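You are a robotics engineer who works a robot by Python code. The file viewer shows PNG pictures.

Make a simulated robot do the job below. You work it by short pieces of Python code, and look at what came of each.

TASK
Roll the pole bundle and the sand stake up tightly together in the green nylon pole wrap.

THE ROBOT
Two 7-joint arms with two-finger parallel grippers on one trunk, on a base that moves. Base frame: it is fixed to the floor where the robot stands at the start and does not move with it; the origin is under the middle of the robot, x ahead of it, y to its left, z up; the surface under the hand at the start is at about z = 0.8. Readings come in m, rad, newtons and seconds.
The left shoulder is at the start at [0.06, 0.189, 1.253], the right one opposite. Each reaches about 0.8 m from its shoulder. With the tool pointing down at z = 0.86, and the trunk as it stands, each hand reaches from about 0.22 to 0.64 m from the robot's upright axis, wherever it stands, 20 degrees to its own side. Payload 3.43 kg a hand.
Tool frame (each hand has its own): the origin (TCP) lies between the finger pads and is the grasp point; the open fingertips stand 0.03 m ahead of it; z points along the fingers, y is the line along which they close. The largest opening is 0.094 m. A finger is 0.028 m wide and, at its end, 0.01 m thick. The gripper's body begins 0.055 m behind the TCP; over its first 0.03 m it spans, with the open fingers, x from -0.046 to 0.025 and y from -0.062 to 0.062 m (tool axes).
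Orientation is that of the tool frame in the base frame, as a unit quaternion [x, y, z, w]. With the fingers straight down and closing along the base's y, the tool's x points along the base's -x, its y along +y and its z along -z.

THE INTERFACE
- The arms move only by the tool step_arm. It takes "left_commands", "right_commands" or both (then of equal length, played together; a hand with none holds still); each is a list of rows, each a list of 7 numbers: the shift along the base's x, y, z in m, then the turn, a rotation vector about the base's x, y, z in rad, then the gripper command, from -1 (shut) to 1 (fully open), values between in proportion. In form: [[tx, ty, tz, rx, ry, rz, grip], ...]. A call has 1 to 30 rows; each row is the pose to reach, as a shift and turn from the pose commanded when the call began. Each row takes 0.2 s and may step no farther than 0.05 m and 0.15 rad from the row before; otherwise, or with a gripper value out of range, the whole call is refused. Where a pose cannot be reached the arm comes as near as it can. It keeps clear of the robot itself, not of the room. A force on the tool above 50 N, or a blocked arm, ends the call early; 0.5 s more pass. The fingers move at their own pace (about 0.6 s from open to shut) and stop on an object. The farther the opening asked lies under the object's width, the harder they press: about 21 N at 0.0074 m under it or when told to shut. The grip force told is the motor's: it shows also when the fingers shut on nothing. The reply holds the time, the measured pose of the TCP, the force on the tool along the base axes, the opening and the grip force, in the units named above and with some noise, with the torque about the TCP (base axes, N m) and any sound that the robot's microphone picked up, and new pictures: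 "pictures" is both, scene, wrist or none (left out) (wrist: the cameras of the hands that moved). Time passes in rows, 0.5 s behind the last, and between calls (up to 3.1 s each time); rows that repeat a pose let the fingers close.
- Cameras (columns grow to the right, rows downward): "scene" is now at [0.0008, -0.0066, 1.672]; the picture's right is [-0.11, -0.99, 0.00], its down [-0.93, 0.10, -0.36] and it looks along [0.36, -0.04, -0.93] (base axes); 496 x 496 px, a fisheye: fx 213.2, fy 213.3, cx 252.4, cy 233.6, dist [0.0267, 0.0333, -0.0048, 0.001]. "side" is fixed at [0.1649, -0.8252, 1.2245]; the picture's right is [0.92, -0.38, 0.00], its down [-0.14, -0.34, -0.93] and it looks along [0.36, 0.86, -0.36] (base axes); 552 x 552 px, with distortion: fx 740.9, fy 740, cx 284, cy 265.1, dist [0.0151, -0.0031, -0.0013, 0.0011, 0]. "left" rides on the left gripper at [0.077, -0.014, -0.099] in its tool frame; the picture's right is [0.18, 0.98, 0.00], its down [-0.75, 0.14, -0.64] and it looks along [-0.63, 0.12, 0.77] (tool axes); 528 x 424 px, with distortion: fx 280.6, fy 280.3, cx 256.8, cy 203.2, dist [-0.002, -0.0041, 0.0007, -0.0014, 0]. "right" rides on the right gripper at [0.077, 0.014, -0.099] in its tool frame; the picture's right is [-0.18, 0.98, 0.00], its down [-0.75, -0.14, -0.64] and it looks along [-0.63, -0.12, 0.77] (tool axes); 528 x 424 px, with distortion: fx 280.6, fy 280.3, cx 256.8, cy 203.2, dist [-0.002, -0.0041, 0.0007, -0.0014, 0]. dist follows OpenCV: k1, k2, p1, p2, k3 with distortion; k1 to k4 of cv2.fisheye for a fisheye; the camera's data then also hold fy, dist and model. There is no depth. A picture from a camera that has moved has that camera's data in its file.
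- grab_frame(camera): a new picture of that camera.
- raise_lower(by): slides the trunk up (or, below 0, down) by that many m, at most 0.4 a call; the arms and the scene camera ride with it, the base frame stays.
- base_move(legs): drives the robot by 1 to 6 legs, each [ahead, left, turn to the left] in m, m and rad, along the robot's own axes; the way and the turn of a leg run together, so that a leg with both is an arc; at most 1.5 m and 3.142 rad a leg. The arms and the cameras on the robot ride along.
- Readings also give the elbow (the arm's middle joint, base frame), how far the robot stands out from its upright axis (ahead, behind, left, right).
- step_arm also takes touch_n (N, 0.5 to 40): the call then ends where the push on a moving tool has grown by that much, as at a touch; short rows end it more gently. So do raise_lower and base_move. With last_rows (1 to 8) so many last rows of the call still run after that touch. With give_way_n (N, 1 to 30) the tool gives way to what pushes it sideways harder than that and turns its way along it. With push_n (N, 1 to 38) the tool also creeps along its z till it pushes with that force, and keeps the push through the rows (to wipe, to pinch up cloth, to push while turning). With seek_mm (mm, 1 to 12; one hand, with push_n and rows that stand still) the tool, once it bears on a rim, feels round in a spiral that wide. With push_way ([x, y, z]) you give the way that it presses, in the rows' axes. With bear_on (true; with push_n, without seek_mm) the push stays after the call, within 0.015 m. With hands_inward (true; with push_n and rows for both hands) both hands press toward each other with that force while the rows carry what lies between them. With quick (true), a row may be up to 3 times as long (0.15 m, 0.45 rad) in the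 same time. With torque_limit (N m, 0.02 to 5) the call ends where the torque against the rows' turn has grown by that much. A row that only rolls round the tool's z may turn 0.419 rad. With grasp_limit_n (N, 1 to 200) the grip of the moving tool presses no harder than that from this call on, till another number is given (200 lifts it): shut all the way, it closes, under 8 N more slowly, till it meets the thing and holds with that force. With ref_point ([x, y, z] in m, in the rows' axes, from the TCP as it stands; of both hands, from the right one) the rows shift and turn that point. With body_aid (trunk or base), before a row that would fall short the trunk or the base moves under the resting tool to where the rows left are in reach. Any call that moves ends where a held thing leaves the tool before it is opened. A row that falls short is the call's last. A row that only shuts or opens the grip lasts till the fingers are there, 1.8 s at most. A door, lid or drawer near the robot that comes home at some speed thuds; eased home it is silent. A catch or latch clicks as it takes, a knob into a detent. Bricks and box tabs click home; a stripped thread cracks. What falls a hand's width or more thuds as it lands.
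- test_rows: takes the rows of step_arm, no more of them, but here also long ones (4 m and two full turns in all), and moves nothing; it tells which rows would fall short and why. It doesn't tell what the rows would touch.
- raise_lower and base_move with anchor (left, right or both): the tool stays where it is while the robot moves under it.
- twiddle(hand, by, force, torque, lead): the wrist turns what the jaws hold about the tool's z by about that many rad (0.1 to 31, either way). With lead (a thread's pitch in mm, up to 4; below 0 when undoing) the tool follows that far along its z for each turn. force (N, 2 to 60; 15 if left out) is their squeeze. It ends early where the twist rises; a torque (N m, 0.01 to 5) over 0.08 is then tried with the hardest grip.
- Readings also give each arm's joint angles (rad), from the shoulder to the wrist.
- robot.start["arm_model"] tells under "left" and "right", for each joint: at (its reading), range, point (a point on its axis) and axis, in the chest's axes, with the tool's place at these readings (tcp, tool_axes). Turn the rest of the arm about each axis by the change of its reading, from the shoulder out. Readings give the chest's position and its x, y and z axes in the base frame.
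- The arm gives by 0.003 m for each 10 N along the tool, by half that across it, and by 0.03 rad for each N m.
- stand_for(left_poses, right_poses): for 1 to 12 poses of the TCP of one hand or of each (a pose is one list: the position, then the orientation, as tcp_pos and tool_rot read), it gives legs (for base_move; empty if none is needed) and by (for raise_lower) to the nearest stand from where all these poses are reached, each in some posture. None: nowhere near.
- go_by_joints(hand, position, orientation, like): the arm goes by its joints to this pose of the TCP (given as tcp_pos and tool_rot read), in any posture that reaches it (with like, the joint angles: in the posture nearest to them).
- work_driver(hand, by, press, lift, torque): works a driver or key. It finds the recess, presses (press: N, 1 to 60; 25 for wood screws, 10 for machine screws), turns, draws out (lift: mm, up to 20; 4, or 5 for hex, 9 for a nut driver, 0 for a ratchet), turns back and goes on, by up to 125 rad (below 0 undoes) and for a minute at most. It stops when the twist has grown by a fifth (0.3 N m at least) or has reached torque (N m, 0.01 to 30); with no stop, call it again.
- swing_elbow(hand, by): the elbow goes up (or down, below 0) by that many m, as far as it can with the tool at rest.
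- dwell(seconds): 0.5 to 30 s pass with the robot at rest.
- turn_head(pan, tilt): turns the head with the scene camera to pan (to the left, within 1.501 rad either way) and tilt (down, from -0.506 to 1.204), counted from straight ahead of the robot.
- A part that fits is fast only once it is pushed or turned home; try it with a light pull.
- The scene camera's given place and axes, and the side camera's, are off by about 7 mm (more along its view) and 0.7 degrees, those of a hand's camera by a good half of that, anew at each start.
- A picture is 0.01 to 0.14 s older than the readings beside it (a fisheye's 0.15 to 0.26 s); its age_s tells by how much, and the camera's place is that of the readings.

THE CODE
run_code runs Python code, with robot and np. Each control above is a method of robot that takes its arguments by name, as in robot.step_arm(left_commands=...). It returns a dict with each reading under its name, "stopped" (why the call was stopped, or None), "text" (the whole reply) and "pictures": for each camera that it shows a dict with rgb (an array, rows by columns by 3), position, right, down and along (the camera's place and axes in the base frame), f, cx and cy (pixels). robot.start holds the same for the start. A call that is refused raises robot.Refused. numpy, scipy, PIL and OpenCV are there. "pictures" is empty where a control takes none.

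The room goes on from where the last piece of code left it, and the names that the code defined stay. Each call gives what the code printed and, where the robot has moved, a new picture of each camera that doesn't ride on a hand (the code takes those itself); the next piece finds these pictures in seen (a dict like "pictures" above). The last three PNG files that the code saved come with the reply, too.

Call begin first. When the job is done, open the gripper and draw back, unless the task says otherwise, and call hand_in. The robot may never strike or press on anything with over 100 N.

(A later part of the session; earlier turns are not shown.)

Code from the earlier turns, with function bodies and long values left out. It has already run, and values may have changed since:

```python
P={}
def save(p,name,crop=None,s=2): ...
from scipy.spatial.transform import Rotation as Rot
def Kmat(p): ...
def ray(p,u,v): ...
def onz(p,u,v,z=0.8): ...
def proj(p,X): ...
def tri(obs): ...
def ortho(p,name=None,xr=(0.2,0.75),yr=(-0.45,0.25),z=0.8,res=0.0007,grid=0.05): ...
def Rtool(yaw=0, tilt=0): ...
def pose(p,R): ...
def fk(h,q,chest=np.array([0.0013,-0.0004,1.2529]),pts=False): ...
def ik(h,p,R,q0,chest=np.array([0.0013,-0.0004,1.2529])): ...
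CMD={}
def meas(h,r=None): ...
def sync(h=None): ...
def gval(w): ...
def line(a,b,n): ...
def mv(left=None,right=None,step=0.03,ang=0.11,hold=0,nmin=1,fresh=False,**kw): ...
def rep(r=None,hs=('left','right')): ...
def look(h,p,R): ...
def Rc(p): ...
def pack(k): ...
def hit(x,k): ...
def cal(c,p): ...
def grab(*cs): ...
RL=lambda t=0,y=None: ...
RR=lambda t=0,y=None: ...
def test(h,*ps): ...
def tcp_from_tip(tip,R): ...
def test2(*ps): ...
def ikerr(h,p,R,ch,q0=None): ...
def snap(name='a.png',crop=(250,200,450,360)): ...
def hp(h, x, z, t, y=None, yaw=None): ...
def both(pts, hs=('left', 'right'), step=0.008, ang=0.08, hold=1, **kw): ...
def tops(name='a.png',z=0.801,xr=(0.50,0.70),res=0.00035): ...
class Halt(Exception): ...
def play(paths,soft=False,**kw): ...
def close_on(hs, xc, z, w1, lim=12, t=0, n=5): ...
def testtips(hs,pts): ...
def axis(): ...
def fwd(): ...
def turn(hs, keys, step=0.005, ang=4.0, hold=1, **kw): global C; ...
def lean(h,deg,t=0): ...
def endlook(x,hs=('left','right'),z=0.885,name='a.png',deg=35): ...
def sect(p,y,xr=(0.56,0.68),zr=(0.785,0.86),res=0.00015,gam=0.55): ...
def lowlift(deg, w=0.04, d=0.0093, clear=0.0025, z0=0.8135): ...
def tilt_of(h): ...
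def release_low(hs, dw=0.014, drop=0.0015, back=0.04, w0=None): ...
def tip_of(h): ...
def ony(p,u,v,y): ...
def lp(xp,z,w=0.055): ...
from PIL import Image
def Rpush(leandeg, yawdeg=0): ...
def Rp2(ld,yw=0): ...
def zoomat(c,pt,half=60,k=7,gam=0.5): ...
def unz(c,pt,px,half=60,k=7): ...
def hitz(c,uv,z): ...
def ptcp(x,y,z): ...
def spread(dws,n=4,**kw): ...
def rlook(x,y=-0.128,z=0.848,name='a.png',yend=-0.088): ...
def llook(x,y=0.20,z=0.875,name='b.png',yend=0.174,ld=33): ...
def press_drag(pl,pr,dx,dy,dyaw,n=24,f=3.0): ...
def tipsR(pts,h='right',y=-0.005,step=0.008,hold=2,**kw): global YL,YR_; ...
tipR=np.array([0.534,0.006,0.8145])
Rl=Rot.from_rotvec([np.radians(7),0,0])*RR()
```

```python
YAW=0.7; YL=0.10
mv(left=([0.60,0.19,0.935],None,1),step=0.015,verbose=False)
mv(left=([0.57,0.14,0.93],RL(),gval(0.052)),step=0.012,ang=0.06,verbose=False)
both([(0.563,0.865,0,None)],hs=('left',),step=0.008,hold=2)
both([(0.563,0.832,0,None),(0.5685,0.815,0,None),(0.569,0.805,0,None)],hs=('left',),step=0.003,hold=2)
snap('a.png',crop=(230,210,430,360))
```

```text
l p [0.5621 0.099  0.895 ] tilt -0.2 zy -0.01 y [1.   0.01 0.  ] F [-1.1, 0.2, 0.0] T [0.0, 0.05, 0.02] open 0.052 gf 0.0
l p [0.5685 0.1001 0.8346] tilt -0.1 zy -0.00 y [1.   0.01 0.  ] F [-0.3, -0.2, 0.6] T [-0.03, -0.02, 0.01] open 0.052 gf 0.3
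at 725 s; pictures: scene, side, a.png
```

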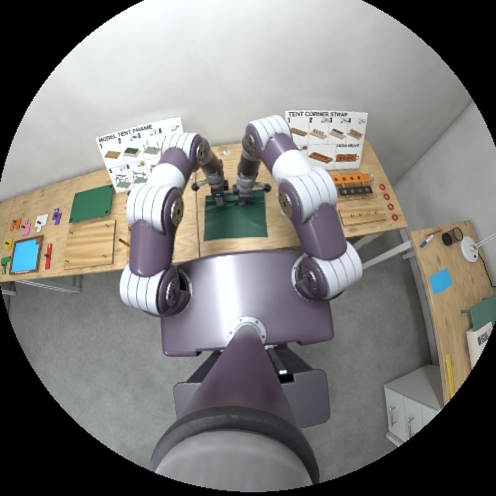

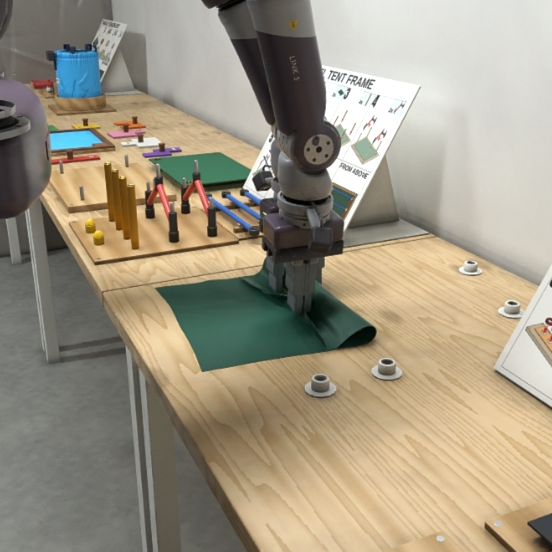

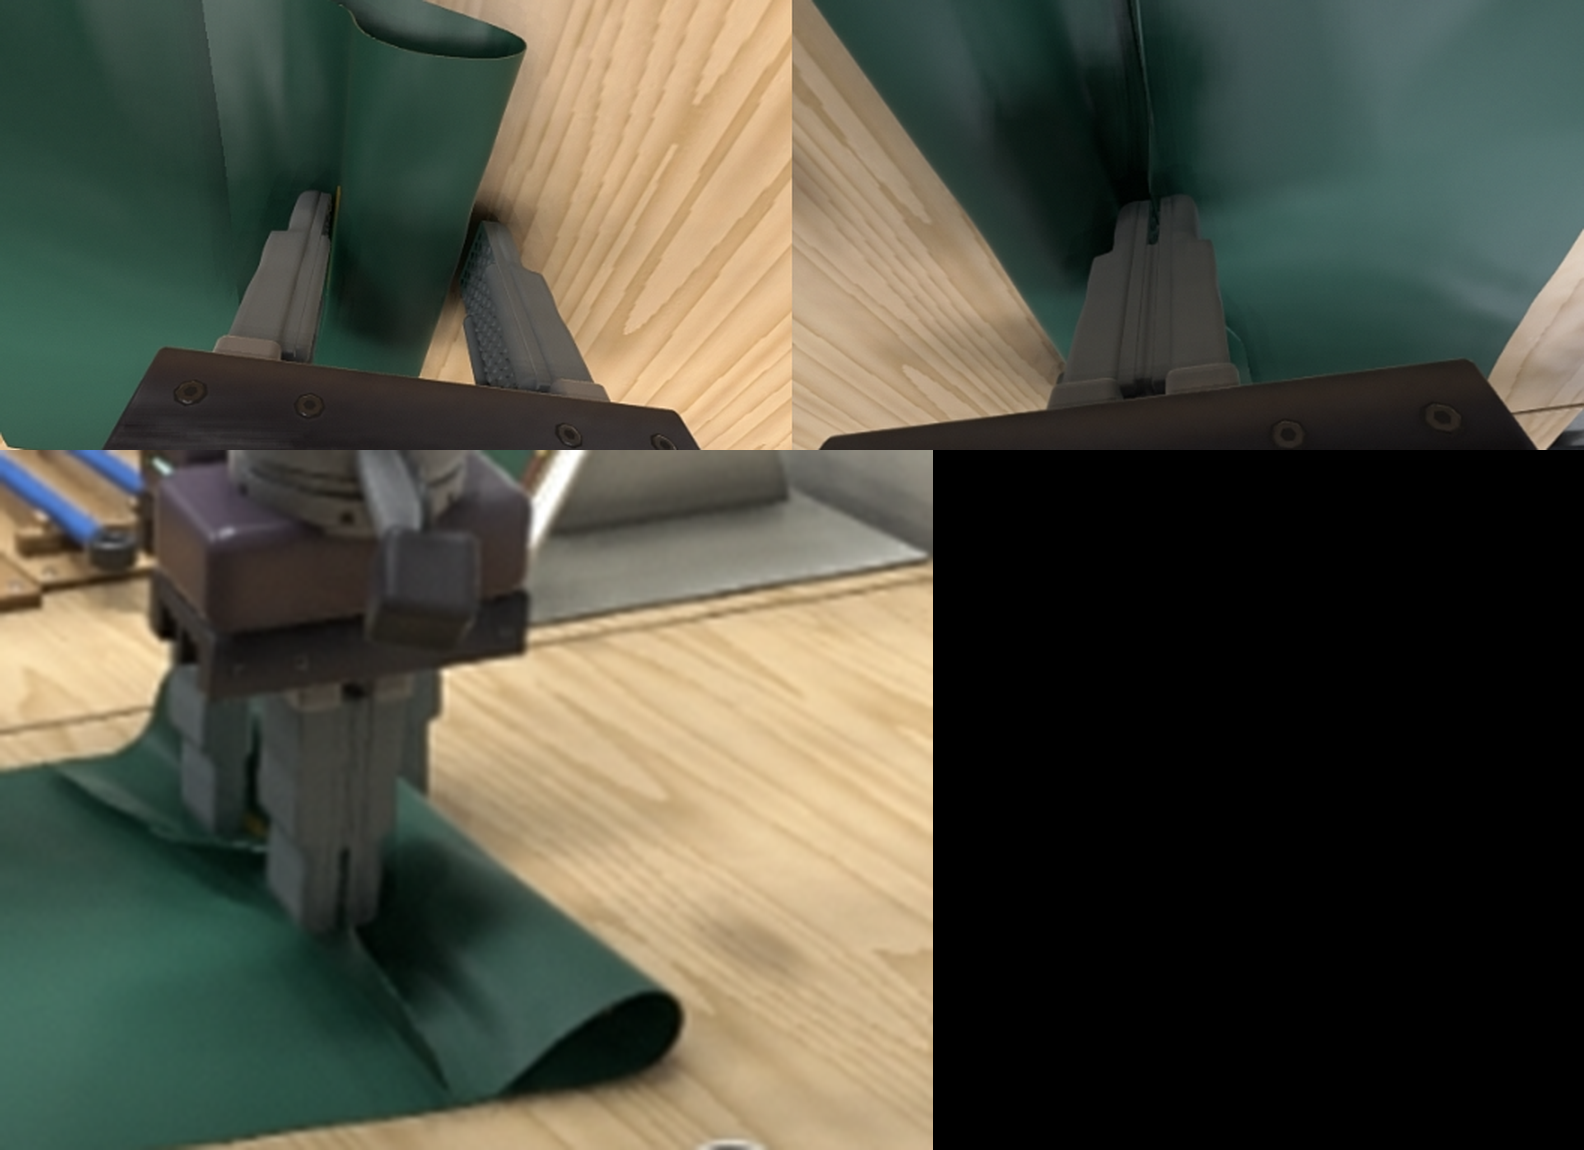

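```python
close_on(('left',),0.557,0.805,0.028,lim=14)
mv(right=(None,None,gval(0.012)),hold=4,verbose=False)
mv(right=(CMD['right'][0]+[-0.002,-0.004,0.045],None,None),step=0.005,verbose=False)
mv(right=([0.545,-0.06,0.92],RR(),None),step=0.012,ang=0.05,verbose=False)
rlook(0.575,y=-0.135,name='b.png',yend=-0.077)
snap('a.png',crop=(230,210,430,360))
```

```text
l p [0.5585 0.0987 0.8338] tilt -0.3 zy -0.01 y [1.   0.03 0.01] F [3.9, 0.4, 0.4] T [0.02, -0.05, 0.32] open 0.0394 gf 12.5
at 740 s; pictures: scene, side, b.png, a.png
```

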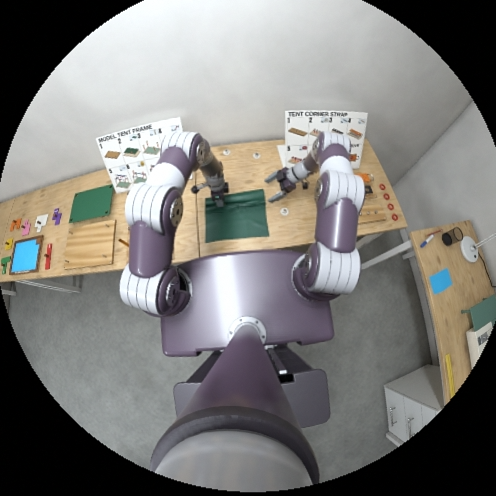

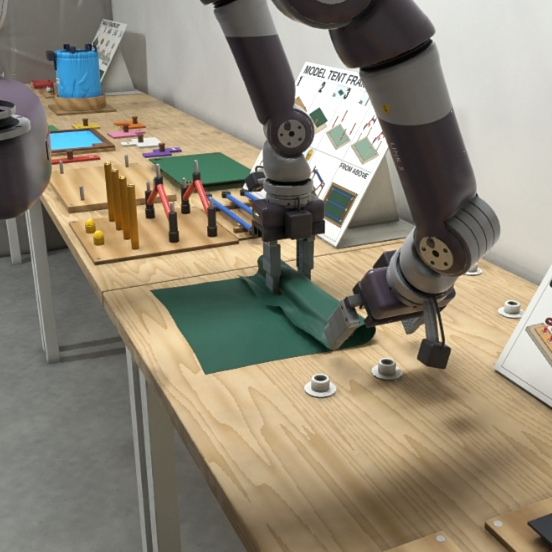

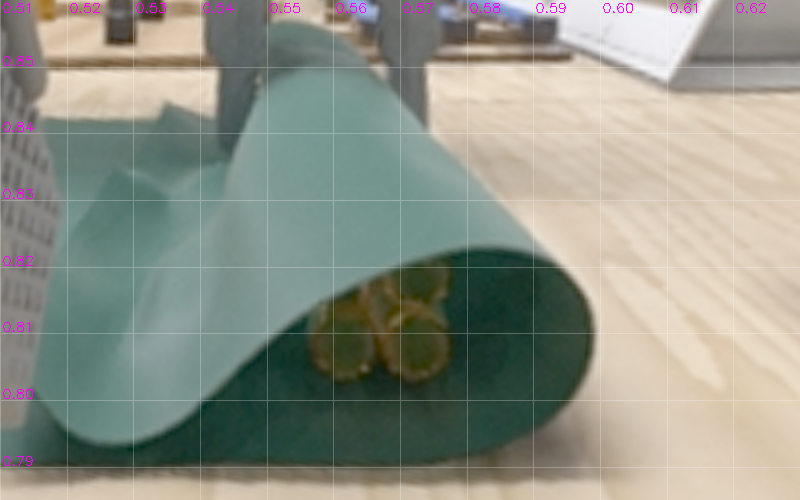

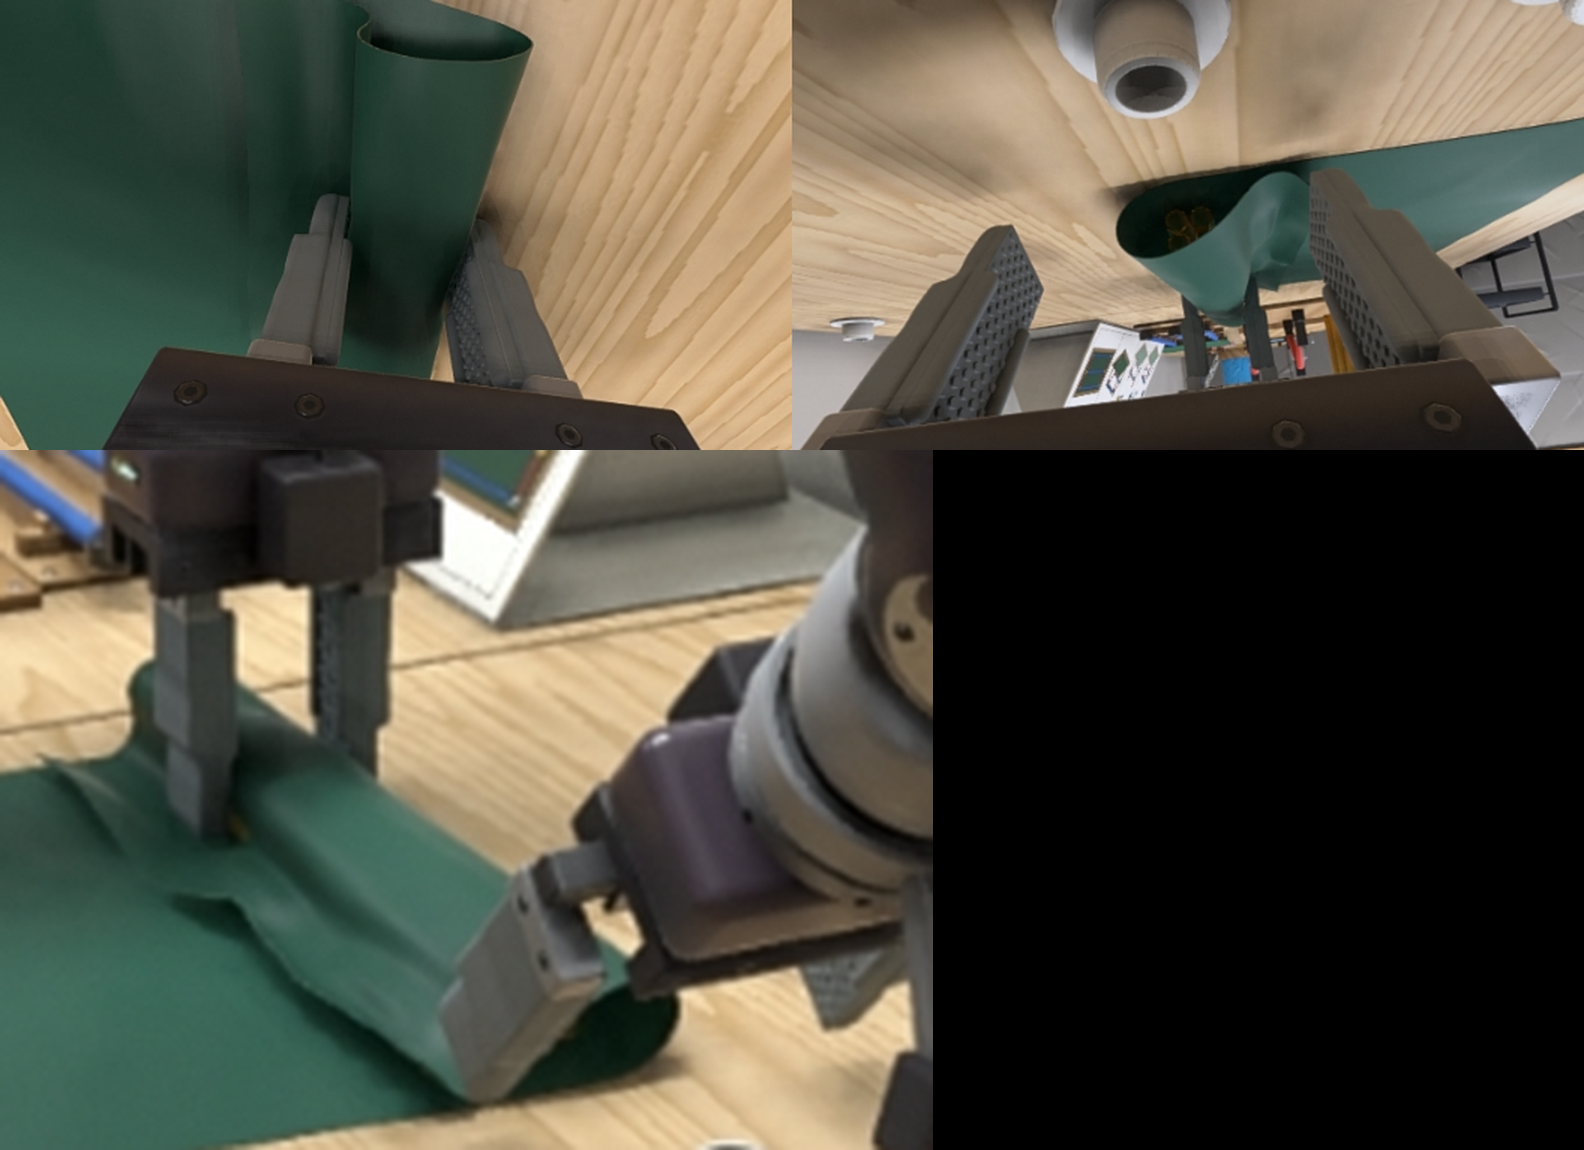

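```python
def tilt_range(h,xc,chz,bx=0.0806):
    y=0.10 if h=='left' else -0.035
    q00=np.array([-0.279,1.065,0.405,1.293,0.007,0.37,-1.285]) if h=='left' else np.array([-0.25,1.065,0.405,1.293,0.0,0.37,-1.32])
    out=[]
    for sgn in (1,-1):
        q=q00.copy(); last=None
        for t in range(0,100,5):
            R=(RL if h=='left' else RR)(sgn*t,0)
            c=np.array([xc,y,0.813+0.02*np.sin(np.radians(t))])
            p=c+R.apply([0,0,0.008-0.03])
            q1,e=ik(h,p,R,q,np.array([bx,0.0298,chz]))
            if e>0.01: break
            q=q1; last=(sgn*t,q.round(2))
        out.append(last)
    return out
for chz in (1.12,1.22,1.32,1.40):
    for xc in (0.50,0.56,0.62):
        o=tilt_range('right',xc,chz)
        print(chz,xc,o)
```

```text
1.12 0.5 [(20, array([-0.28,  0.9 ,  0.3 ,  1.4 ,  0.12,  0.89, -1.39])), (-55, array([-0.62,  0.05,  1.63,  1.4 , -2.5 ,  0.91,  1.52]))]
1.12 0.56 [(15, array([-0.25,  1.09,  0.07,  1.31,  0.08,  0.93, -1.37])), (-60, array([-0.51,  0.19,  1.63,  1.15, -2.58,  0.9 ,  1.46]))]
1.12 0.62 [(5, array([-0.24,  1.08,  0.19,  1.1 ,  0.03,  0.86, -1.35])), (-65, array([-0.42,  0.36,  1.63,  0.85, -2.63,  0.86,  1.41]))]
1.22 0.5 [(25, array([-0.27,  1.27,  0.21,  1.16,  0.14,  0.93, -1.41])), (-50, array([-0.59,  0.51,  1.63,  1.02, -2.56,  0.88,  1.58]))]
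1.22 0.56 [(15, array([-0.25,  1.29,  0.22,  1.03,  0.09,  0.86, -1.38])), (-55, array([-0.49,  0.62,  1.63,  0.75, -2.6 ,  0.84,  1.49]))]
1.22 0.62 [(10, array([-0.23,  1.6 , -0.21,  0.99,  0.05,  0.93, -1.37])), (-65, array([-0.42,  0.87,  1.63,  0.35, -2.63,  0.87,  1.41]))]
1.32 0.5 [(25, array([-0.27,  1.78, -0.17,  1.03,  0.14,  0.93, -1.41])), (-55, array([-0.62,  1.13,  1.63,  0.36, -2.51,  0.93,  1.55]))]
1.32 0.56 [(15, array([-0.25,  1.71,  0.07,  0.72,  0.08,  0.9 , -1.38])), (-60, array([-0.51,  1.3 ,  1.56,  0.07, -2.56,  0.86,  1.43]))]
1.32 0.62 [(5, array([-0.24,  1.85, -0.03,  0.53,  0.03,  0.88, -1.35])), (-65, array([-0.42,  1.49,  1.27,  0.07, -2.62,  0.85,  1.4 ]))]
1.4 0.5 [(20, array([-0.28,  2.03, -0.08,  0.6 ,  0.12,  0.93, -1.38])), (-55, array([-0.62,  1.66,  1.32,  0.06, -2.47,  0.87,  1.49]))]
1.4 0.56 [(5, array([-0.27,  1.95,  0.03,  0.57,  0.04,  0.67, -1.33])), (-60, array([-0.51,  1.81,  1.05,  0.07, -2.56,  0.86,  1.44]))]
1.4 0.62 [None, None]
at 740 s; pictures: none, as the robot has not moved
```

```python
mv(right=([0.575,-0.135,0.92],None,1),step=0.015,verbose=False)
mv(right=([0.55,-0.07,0.93],RR(),1),step=0.015,ang=0.06,hold=3,verbose=False)
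grab('left','right')
Image.fromarray(np.vstack([ortho(P['right'],xr=(0.48,0.62),yr=(-0.12,0.18),res=0.0002,grid=0.01,z=z) for z in (0.803,0.822)])).save('a.png')
snap('b.png',crop=(230,210,430,360))
```

```text
at 746 s; pictures: scene, side, a.png, b.png
```

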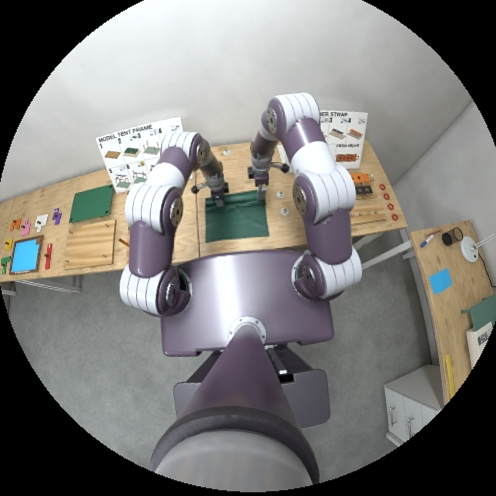

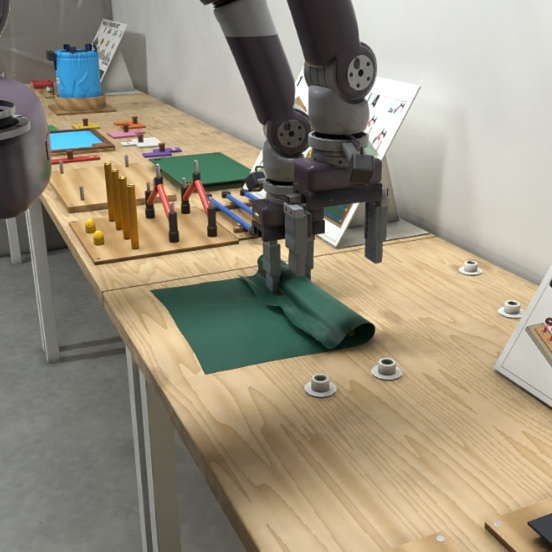

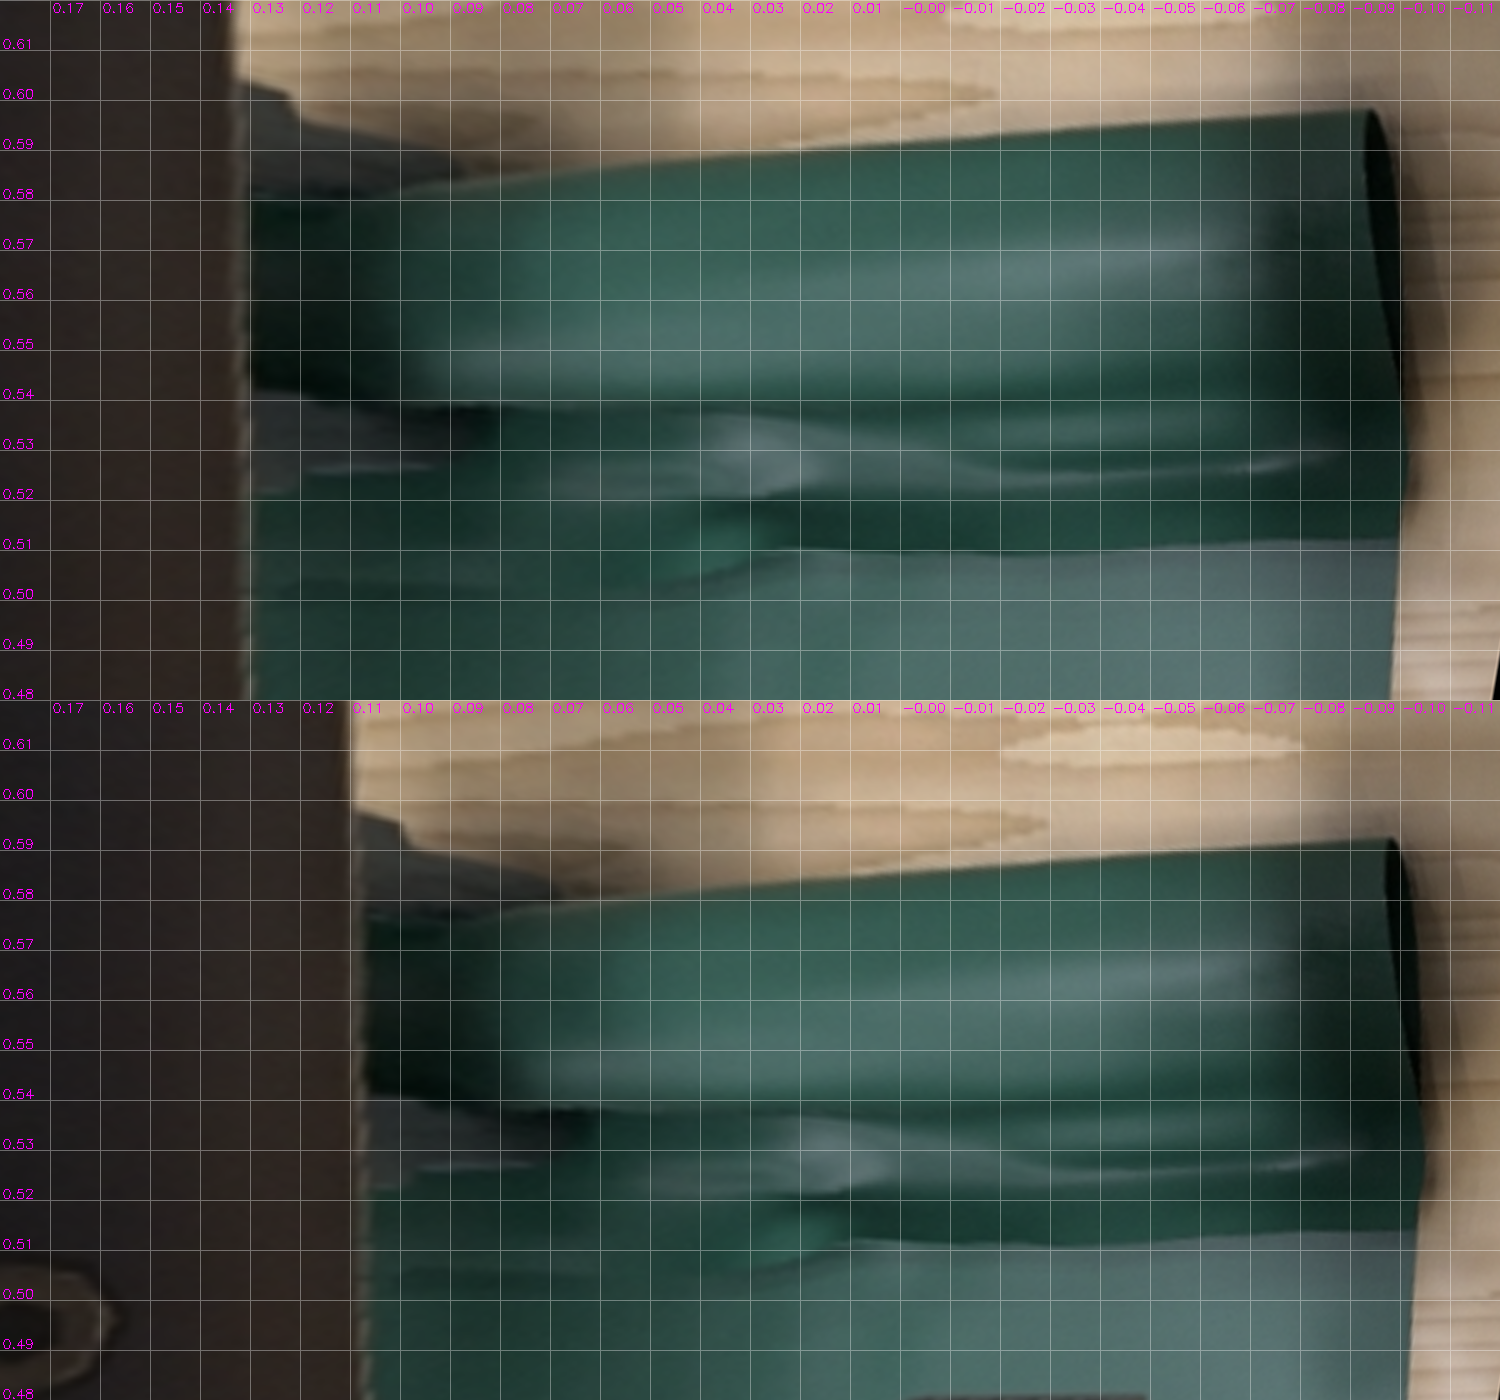

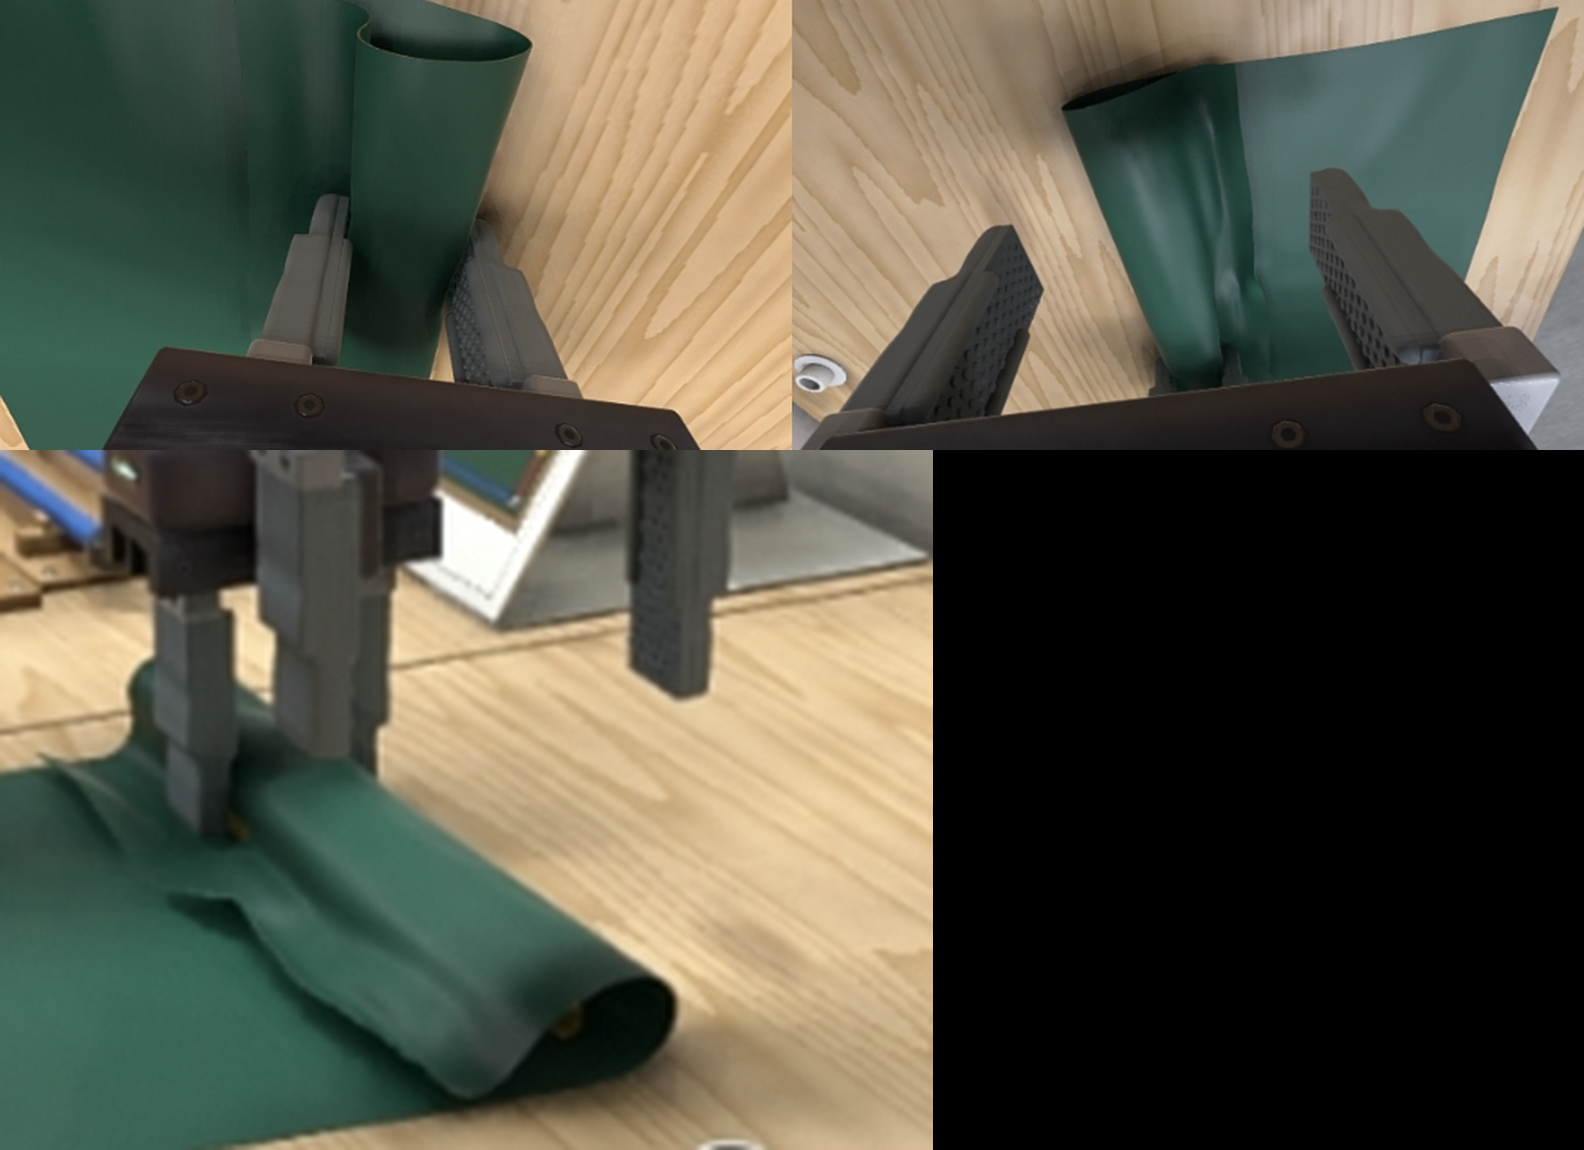

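```python
YAW=1.0; YR_=-0.013
w=0.062; h2=w/2
both([(0.549+h2,0.86,0,gval(w))],hs=('right',),step=0.012,hold=1,verbose=False)
both([(0.549+h2,0.828,0,None),(0.540+h2,0.8235,0,None),(0.534+h2,0.820,0,None),(0.5345+h2,0.8075,0,None)],hs=('right',),step=0.0025,hold=2,touch_n=5)
snap('b.png',crop=(230,210,430,360))
```

```text
r p [ 0.5656 -0.0131  0.8383] tilt -0.2 zy -0.00 y [-1.   -0.01 -0.  ] F [0.3, 0.5, -0.3] T [0.0, 0.02, -0.01] open 0.0625 gf 0.1
at 754 s; pictures: scene, side, b.png
```

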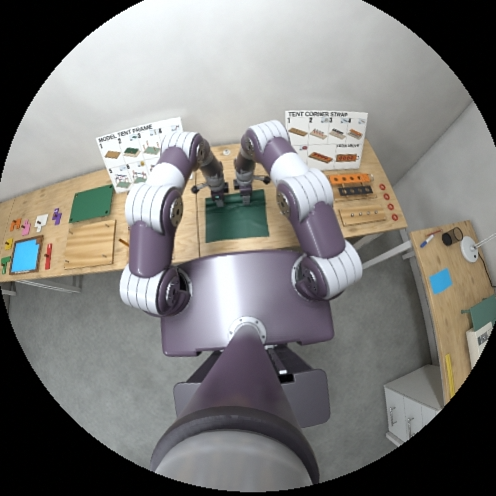

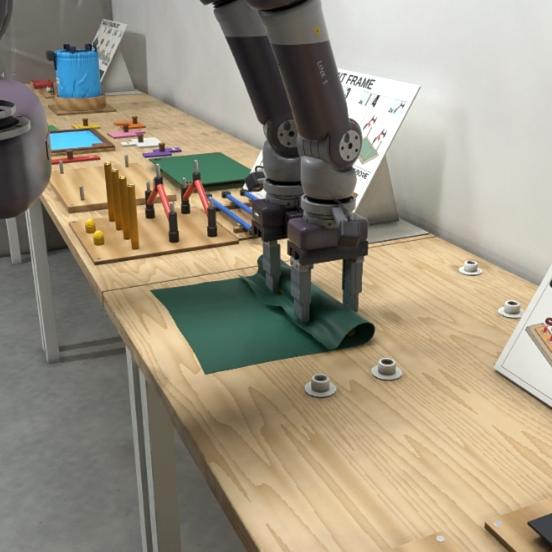

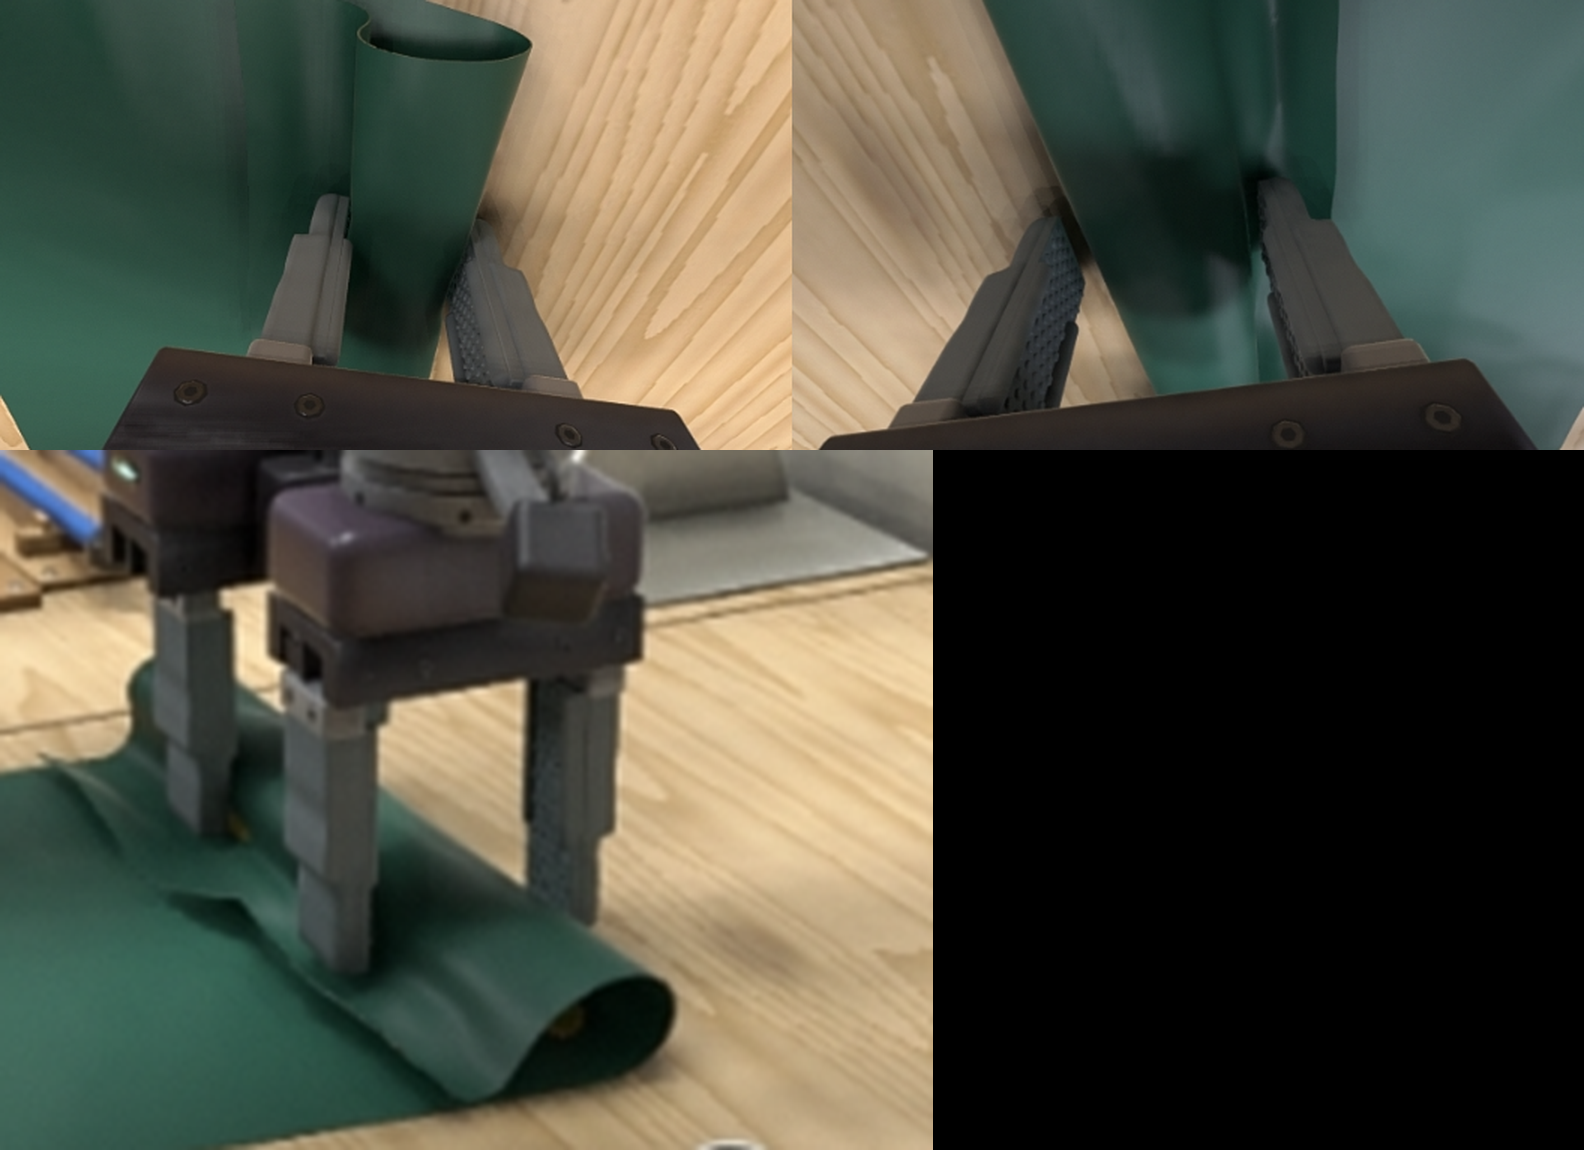

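```python
both([(0.533+h2,0.836,0,None),(0.562+h2,0.836,0,None)],hs=('right',),step=0.006,hold=1,verbose=False)
both([(0.562+h2,0.820,0,None)],hs=('right',),step=0.0015,hold=0,touch_n=1.5); sync('right')
zt=tip_of('right') if callable(tip_of) else None; print(zt)
snap('b.png',crop=(230,210,430,360))
```

```text
!! ended early/off 0.007
r p [ 0.5929 -0.0127  0.8569] tilt -0.2 zy -0.00 y [-1.   -0.01 -0.  ] F [-0.1, -0.1, 0.2] T [-0.03, 0.02, -0.01] open 0.0622 gf 0.0
  t 758.8 ["stopped in row 9 (right hand): the force on the tool changed by as much as was asked; the commanded pose now lies on the row's line, as far along as the tool got"]
(np.float64(0.5922640802643917), np.float64(0.8269003000741183))
at 759 s; pictures: scene, side, b.png
```

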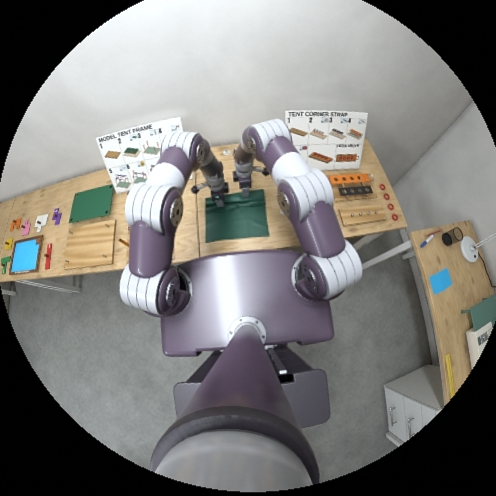

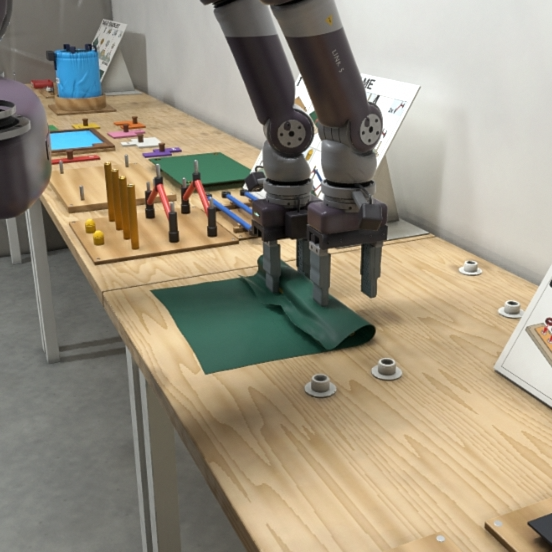

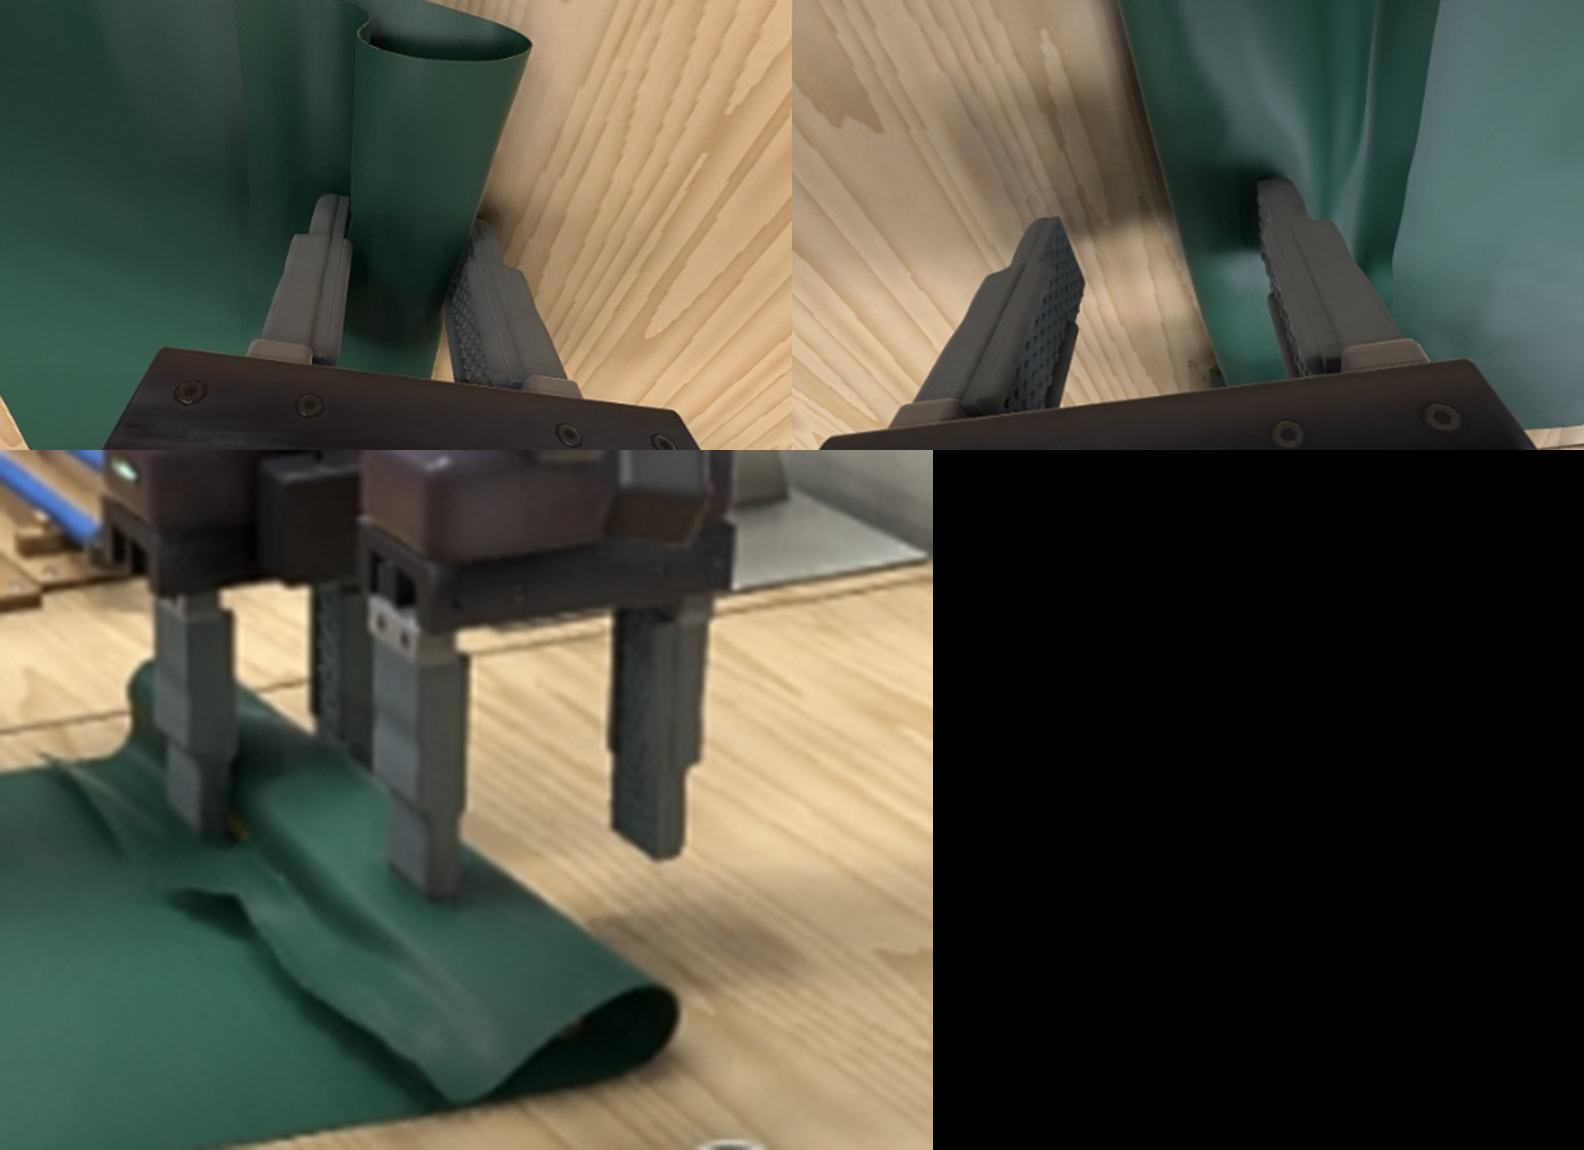

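```python
both([(0.556+h2,0.8255,0,None),(0.551+h2,0.8222,0,None),(0.541+h2,0.8212,0,None),(0.5365+h2,0.818,0,None),(0.5362+h2,0.8075,0,None)],hs=('right',),step=0.002,hold=2,touch_n=6)
snap('b.png',crop=(230,210,430,360))
```

```text
!! ended early/off 0.012
r p [ 0.5684 -0.0132  0.8495] tilt -0.2 zy -0.00 y [-1.   -0.01 -0.  ] F [0.0, -0.1, 0.3] T [-0.02, 0.02, 0.03] open 0.0622 gf 0.1
  t 762.6 ["stopped in row 16 (right hand): the force on the tool changed by as much as was asked; the commanded pose now lies on the row's line, as far along as the tool got"]
at 763 s; pictures: scene, side, b.png
```

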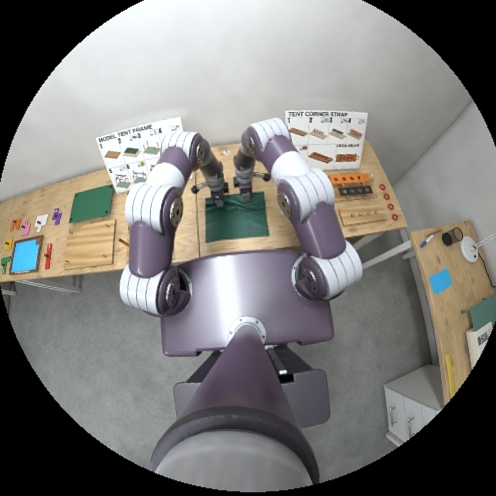

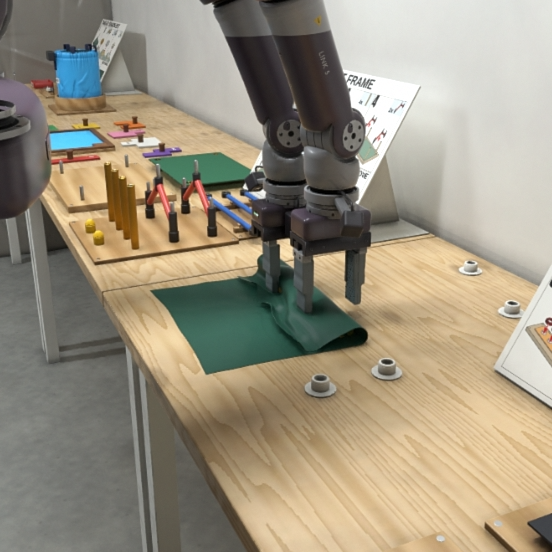

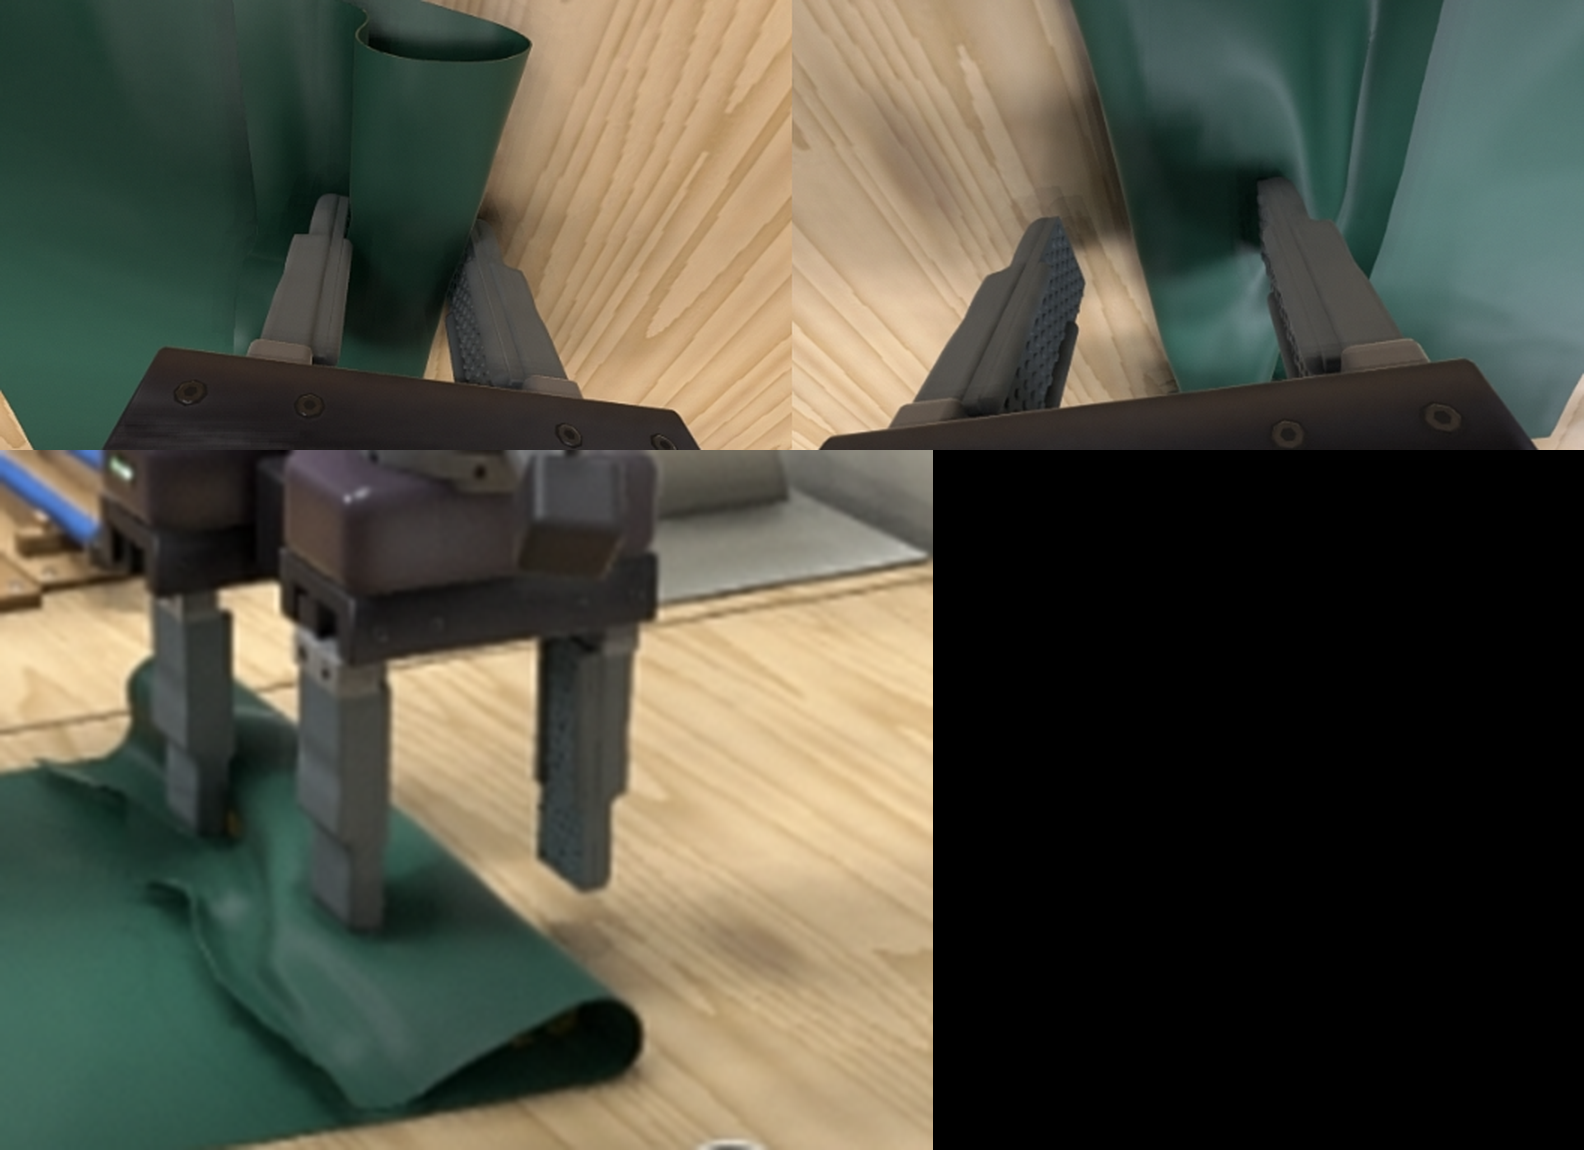

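```python
sync('right')
both([(0.537+h2,0.826,0,None),(0.530+h2,0.826,0,None),(0.531+h2,0.815,0,None),(0.535+h2,0.807,0,None)],hs=('right',),step=0.002,hold=2,touch_n=5)
snap('a.png',crop=(230,210,430,360))
```

```text
r p [ 0.5656 -0.0124  0.8355] tilt 0.3 zy 0.00 y [-1.   -0.03  0.01] F [0.1, 0.2, 0.6] T [0.01, -0.01, -0.01] open 0.0622 gf 0.1
at 767 s; pictures: scene, side, a.png
```

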